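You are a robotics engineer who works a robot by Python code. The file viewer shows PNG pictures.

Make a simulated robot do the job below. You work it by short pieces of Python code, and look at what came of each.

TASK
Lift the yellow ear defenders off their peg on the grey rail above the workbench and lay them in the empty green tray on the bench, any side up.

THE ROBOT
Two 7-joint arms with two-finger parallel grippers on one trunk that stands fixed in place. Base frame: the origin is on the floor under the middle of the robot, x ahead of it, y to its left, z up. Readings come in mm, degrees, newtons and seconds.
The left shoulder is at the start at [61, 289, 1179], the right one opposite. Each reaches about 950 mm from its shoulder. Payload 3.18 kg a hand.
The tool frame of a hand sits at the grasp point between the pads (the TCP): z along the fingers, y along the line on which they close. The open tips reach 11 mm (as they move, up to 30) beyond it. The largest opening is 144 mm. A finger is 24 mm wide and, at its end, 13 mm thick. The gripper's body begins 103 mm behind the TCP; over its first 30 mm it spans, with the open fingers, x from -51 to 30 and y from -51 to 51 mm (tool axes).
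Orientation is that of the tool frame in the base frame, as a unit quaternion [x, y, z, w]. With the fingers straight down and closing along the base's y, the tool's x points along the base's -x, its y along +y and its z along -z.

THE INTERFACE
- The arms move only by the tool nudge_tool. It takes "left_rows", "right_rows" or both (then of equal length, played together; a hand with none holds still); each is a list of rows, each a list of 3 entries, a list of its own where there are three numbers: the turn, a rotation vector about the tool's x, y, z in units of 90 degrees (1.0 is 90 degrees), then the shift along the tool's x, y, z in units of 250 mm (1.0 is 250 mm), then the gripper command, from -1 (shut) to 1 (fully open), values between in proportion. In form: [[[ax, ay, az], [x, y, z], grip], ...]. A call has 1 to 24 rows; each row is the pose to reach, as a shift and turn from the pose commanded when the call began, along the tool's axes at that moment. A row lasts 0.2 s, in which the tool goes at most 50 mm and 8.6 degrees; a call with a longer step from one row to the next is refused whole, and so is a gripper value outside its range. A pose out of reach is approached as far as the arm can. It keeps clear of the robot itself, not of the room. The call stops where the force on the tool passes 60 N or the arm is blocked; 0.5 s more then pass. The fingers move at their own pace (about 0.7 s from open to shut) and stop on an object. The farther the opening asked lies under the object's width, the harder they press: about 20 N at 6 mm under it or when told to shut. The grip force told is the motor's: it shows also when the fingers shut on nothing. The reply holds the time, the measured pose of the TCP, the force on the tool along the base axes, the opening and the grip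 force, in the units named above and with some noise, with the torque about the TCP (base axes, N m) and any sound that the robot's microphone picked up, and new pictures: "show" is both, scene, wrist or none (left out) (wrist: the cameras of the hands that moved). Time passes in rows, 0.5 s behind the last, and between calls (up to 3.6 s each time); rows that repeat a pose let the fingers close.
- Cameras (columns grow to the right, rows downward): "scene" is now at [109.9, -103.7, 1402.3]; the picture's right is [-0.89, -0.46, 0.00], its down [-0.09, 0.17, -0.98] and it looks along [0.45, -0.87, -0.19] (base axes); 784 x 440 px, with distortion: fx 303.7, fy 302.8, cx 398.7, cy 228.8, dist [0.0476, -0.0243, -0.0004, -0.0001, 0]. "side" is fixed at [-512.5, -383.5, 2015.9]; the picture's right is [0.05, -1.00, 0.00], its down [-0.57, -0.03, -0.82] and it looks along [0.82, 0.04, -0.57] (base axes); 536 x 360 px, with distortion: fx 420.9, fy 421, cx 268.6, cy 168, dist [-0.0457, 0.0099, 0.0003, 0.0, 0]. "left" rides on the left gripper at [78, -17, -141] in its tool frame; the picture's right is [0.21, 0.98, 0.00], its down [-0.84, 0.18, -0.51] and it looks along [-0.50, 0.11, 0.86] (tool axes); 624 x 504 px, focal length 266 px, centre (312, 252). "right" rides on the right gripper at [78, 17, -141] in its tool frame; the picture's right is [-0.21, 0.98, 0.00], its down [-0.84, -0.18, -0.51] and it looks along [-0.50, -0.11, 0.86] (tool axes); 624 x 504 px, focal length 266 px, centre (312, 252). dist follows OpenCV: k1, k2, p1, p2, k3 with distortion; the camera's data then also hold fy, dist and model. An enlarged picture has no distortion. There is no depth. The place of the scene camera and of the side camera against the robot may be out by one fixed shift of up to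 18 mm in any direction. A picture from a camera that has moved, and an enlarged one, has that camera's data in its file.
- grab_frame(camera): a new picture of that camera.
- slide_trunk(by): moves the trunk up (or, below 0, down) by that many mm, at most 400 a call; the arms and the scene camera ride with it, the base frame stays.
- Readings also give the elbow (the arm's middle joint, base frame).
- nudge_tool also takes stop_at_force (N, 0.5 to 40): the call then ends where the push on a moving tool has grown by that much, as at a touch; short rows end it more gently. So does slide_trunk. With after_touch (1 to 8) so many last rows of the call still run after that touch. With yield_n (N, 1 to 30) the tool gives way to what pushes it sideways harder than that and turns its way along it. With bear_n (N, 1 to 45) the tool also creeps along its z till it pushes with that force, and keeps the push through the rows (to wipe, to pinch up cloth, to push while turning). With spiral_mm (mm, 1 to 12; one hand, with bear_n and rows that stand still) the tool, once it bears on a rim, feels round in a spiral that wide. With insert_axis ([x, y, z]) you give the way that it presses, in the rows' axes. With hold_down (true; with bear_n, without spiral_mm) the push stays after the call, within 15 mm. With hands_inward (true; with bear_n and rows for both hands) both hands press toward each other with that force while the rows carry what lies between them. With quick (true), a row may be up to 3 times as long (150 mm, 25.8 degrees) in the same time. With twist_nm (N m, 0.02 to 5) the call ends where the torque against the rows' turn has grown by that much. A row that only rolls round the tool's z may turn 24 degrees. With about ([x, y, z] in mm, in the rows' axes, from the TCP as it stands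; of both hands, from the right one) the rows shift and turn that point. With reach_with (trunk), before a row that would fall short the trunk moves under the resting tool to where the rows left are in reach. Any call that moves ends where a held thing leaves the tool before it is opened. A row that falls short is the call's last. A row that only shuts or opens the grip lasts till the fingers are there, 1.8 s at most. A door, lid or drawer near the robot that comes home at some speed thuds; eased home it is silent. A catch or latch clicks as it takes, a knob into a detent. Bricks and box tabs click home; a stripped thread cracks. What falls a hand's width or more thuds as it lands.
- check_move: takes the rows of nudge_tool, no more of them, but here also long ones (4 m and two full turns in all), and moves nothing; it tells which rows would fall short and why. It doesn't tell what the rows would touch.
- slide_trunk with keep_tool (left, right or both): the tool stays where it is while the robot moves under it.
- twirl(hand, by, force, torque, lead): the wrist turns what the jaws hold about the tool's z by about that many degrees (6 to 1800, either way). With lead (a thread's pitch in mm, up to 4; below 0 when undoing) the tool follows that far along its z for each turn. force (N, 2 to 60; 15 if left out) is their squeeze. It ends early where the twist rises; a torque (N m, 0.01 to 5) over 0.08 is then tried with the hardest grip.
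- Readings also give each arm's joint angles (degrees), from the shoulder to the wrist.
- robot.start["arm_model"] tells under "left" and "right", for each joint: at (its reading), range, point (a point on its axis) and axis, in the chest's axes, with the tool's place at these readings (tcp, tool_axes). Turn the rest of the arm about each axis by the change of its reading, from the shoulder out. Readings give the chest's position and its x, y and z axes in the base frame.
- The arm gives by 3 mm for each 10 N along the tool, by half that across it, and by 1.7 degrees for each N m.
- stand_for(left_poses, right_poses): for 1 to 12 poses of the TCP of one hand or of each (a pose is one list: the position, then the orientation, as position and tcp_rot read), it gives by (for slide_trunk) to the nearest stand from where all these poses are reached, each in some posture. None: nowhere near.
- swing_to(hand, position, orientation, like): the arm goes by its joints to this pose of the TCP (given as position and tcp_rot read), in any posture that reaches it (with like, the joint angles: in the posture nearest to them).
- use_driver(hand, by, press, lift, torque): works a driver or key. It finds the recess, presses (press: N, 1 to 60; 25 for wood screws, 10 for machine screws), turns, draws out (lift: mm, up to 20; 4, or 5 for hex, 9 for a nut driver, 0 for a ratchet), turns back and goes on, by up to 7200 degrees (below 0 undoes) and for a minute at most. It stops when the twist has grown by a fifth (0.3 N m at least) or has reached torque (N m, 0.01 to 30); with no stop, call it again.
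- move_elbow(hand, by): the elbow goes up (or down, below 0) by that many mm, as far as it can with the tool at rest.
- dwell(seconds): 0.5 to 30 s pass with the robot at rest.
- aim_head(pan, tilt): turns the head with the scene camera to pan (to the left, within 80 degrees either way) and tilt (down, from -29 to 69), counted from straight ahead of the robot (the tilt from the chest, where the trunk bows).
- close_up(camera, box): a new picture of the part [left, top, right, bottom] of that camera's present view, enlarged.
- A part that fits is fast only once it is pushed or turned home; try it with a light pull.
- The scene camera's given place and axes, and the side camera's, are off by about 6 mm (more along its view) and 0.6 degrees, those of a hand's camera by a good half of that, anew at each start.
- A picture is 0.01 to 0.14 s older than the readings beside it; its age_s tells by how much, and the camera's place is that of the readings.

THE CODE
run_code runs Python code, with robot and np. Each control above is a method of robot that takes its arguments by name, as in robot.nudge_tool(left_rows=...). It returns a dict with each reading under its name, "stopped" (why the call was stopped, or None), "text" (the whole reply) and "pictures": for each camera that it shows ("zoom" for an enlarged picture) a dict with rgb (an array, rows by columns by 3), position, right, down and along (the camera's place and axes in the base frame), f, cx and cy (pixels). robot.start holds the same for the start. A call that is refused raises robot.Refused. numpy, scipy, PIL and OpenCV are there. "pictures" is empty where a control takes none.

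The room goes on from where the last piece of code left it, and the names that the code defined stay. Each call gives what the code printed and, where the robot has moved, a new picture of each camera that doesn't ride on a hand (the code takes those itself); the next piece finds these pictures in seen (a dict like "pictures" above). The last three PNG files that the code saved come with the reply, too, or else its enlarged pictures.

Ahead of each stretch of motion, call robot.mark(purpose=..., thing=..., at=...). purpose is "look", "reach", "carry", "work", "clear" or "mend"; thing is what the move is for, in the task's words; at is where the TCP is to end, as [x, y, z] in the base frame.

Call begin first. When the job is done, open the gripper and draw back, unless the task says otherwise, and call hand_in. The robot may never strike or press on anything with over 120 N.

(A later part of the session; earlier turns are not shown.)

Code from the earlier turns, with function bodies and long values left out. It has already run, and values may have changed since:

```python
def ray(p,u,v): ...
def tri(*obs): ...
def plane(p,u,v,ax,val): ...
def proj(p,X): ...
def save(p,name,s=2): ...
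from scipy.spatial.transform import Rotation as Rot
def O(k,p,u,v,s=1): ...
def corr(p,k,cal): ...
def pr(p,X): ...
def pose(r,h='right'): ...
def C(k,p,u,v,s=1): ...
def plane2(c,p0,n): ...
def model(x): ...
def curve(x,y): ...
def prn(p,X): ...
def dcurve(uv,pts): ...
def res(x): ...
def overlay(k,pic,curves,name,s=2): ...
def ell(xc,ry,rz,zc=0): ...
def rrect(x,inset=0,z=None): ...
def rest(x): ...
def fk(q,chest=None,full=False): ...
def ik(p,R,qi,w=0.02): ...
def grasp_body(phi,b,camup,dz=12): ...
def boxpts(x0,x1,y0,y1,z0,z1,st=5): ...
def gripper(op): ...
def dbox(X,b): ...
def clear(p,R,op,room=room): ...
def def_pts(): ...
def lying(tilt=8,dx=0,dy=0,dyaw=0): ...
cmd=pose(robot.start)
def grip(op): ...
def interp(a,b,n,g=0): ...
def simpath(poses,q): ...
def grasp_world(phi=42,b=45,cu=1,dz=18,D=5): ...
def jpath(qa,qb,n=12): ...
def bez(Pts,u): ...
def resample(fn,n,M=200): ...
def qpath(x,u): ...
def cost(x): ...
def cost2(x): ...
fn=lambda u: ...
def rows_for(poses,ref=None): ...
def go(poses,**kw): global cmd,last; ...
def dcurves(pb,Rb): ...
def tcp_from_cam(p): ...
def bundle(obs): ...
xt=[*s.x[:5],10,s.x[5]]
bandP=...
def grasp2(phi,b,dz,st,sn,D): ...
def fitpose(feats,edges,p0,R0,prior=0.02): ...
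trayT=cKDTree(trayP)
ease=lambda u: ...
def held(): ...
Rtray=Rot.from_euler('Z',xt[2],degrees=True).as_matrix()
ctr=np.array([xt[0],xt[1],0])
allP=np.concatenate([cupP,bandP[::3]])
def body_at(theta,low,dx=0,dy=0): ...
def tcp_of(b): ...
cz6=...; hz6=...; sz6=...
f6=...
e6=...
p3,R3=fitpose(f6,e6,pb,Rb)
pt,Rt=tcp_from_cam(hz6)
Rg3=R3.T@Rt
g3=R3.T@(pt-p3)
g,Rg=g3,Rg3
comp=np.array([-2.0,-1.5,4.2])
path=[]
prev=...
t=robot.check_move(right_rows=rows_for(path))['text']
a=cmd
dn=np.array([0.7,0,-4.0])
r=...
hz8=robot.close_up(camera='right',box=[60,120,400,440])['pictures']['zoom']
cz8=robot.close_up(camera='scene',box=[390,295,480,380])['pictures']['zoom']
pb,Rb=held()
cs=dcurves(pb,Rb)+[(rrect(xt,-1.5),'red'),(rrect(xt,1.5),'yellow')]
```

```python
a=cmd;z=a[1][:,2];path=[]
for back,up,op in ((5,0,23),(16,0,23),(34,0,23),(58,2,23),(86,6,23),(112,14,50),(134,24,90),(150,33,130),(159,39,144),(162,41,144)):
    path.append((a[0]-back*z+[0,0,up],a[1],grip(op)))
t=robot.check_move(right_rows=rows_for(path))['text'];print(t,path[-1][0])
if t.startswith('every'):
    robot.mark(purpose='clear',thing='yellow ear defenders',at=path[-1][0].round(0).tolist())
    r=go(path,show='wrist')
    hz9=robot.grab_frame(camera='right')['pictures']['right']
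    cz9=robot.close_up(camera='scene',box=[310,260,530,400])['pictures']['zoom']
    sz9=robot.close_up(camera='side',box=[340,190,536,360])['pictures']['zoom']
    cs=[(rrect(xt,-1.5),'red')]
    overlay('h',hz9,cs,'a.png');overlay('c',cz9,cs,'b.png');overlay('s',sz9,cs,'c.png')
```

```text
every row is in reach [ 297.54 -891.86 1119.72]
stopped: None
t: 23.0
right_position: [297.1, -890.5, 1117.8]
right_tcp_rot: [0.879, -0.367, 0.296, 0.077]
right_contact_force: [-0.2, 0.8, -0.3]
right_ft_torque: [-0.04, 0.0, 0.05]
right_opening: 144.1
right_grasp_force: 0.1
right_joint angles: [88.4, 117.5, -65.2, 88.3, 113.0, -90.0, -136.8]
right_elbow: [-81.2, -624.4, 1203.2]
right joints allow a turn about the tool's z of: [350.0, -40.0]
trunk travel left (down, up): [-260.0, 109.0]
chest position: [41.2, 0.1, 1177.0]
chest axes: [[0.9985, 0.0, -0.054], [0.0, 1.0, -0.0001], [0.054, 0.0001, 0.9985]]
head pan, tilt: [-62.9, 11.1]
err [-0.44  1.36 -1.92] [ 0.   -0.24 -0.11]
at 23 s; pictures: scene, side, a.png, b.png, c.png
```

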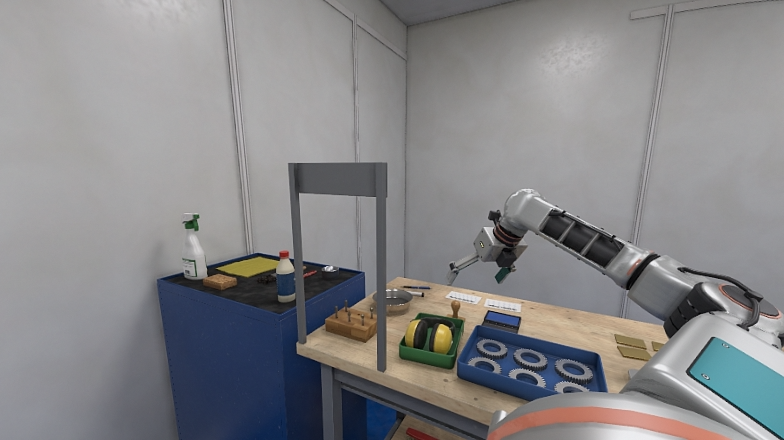

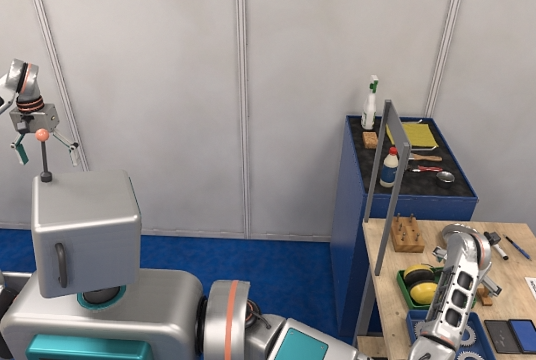

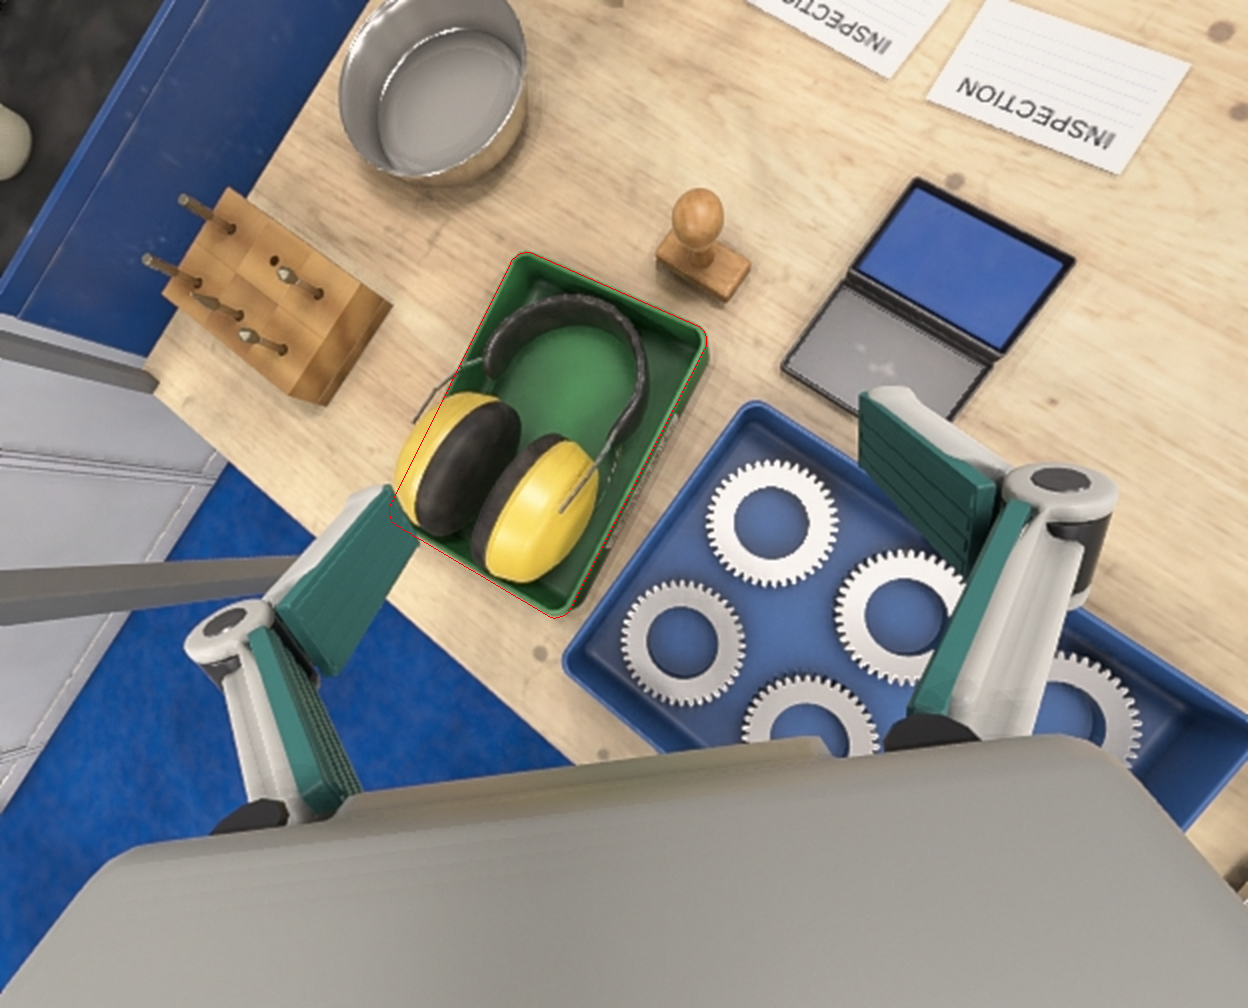

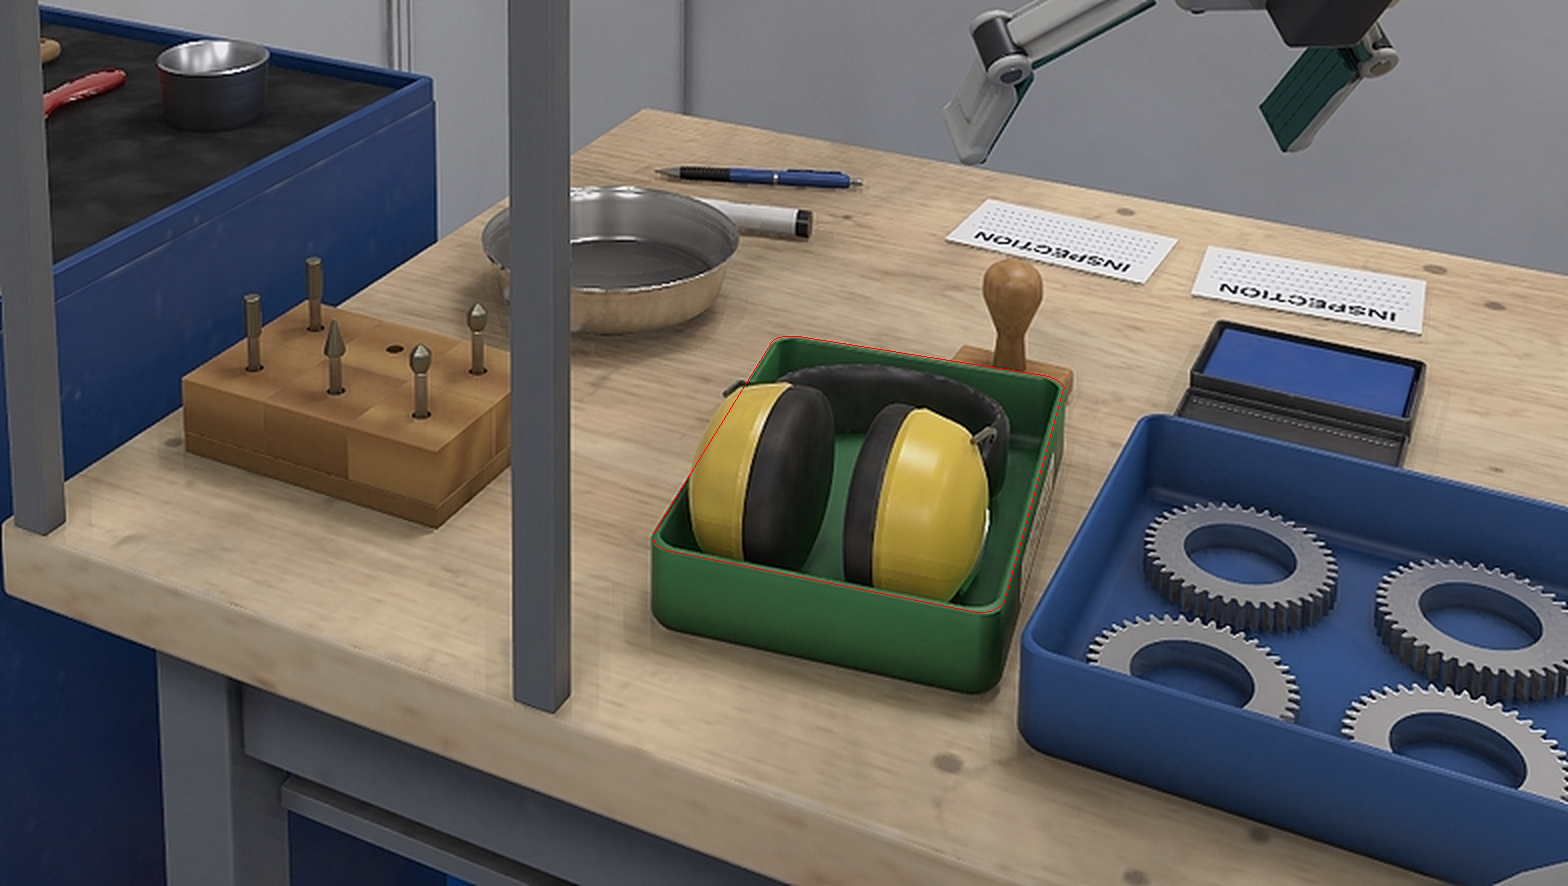

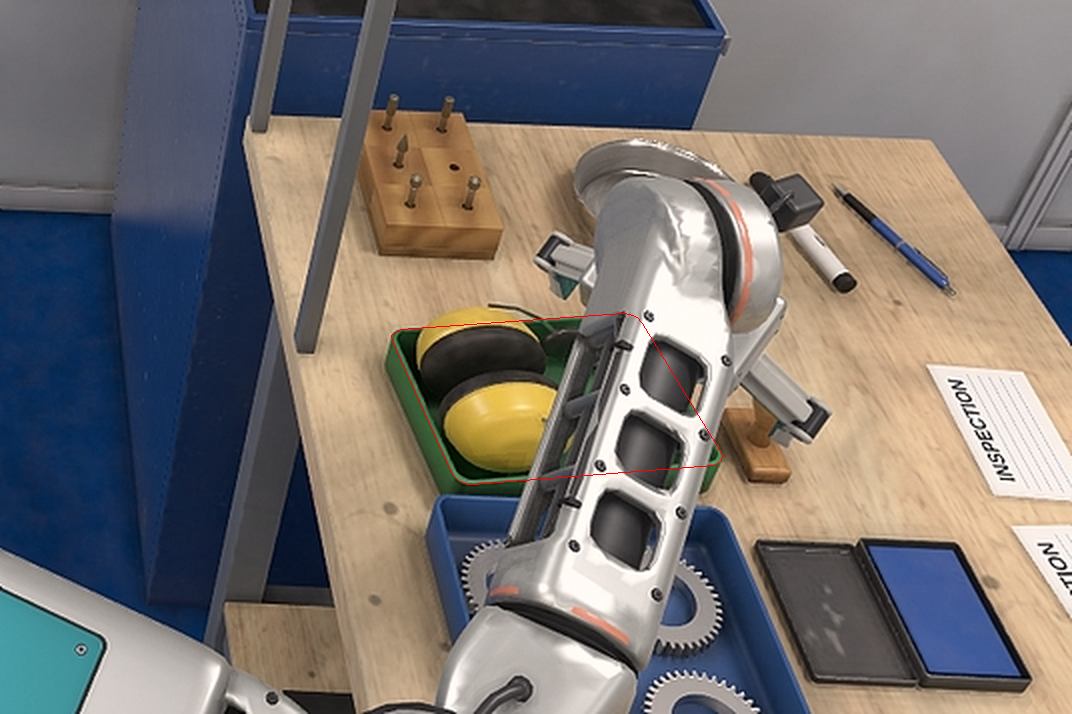

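Request:
hand_in()

```text
Handed in.
```

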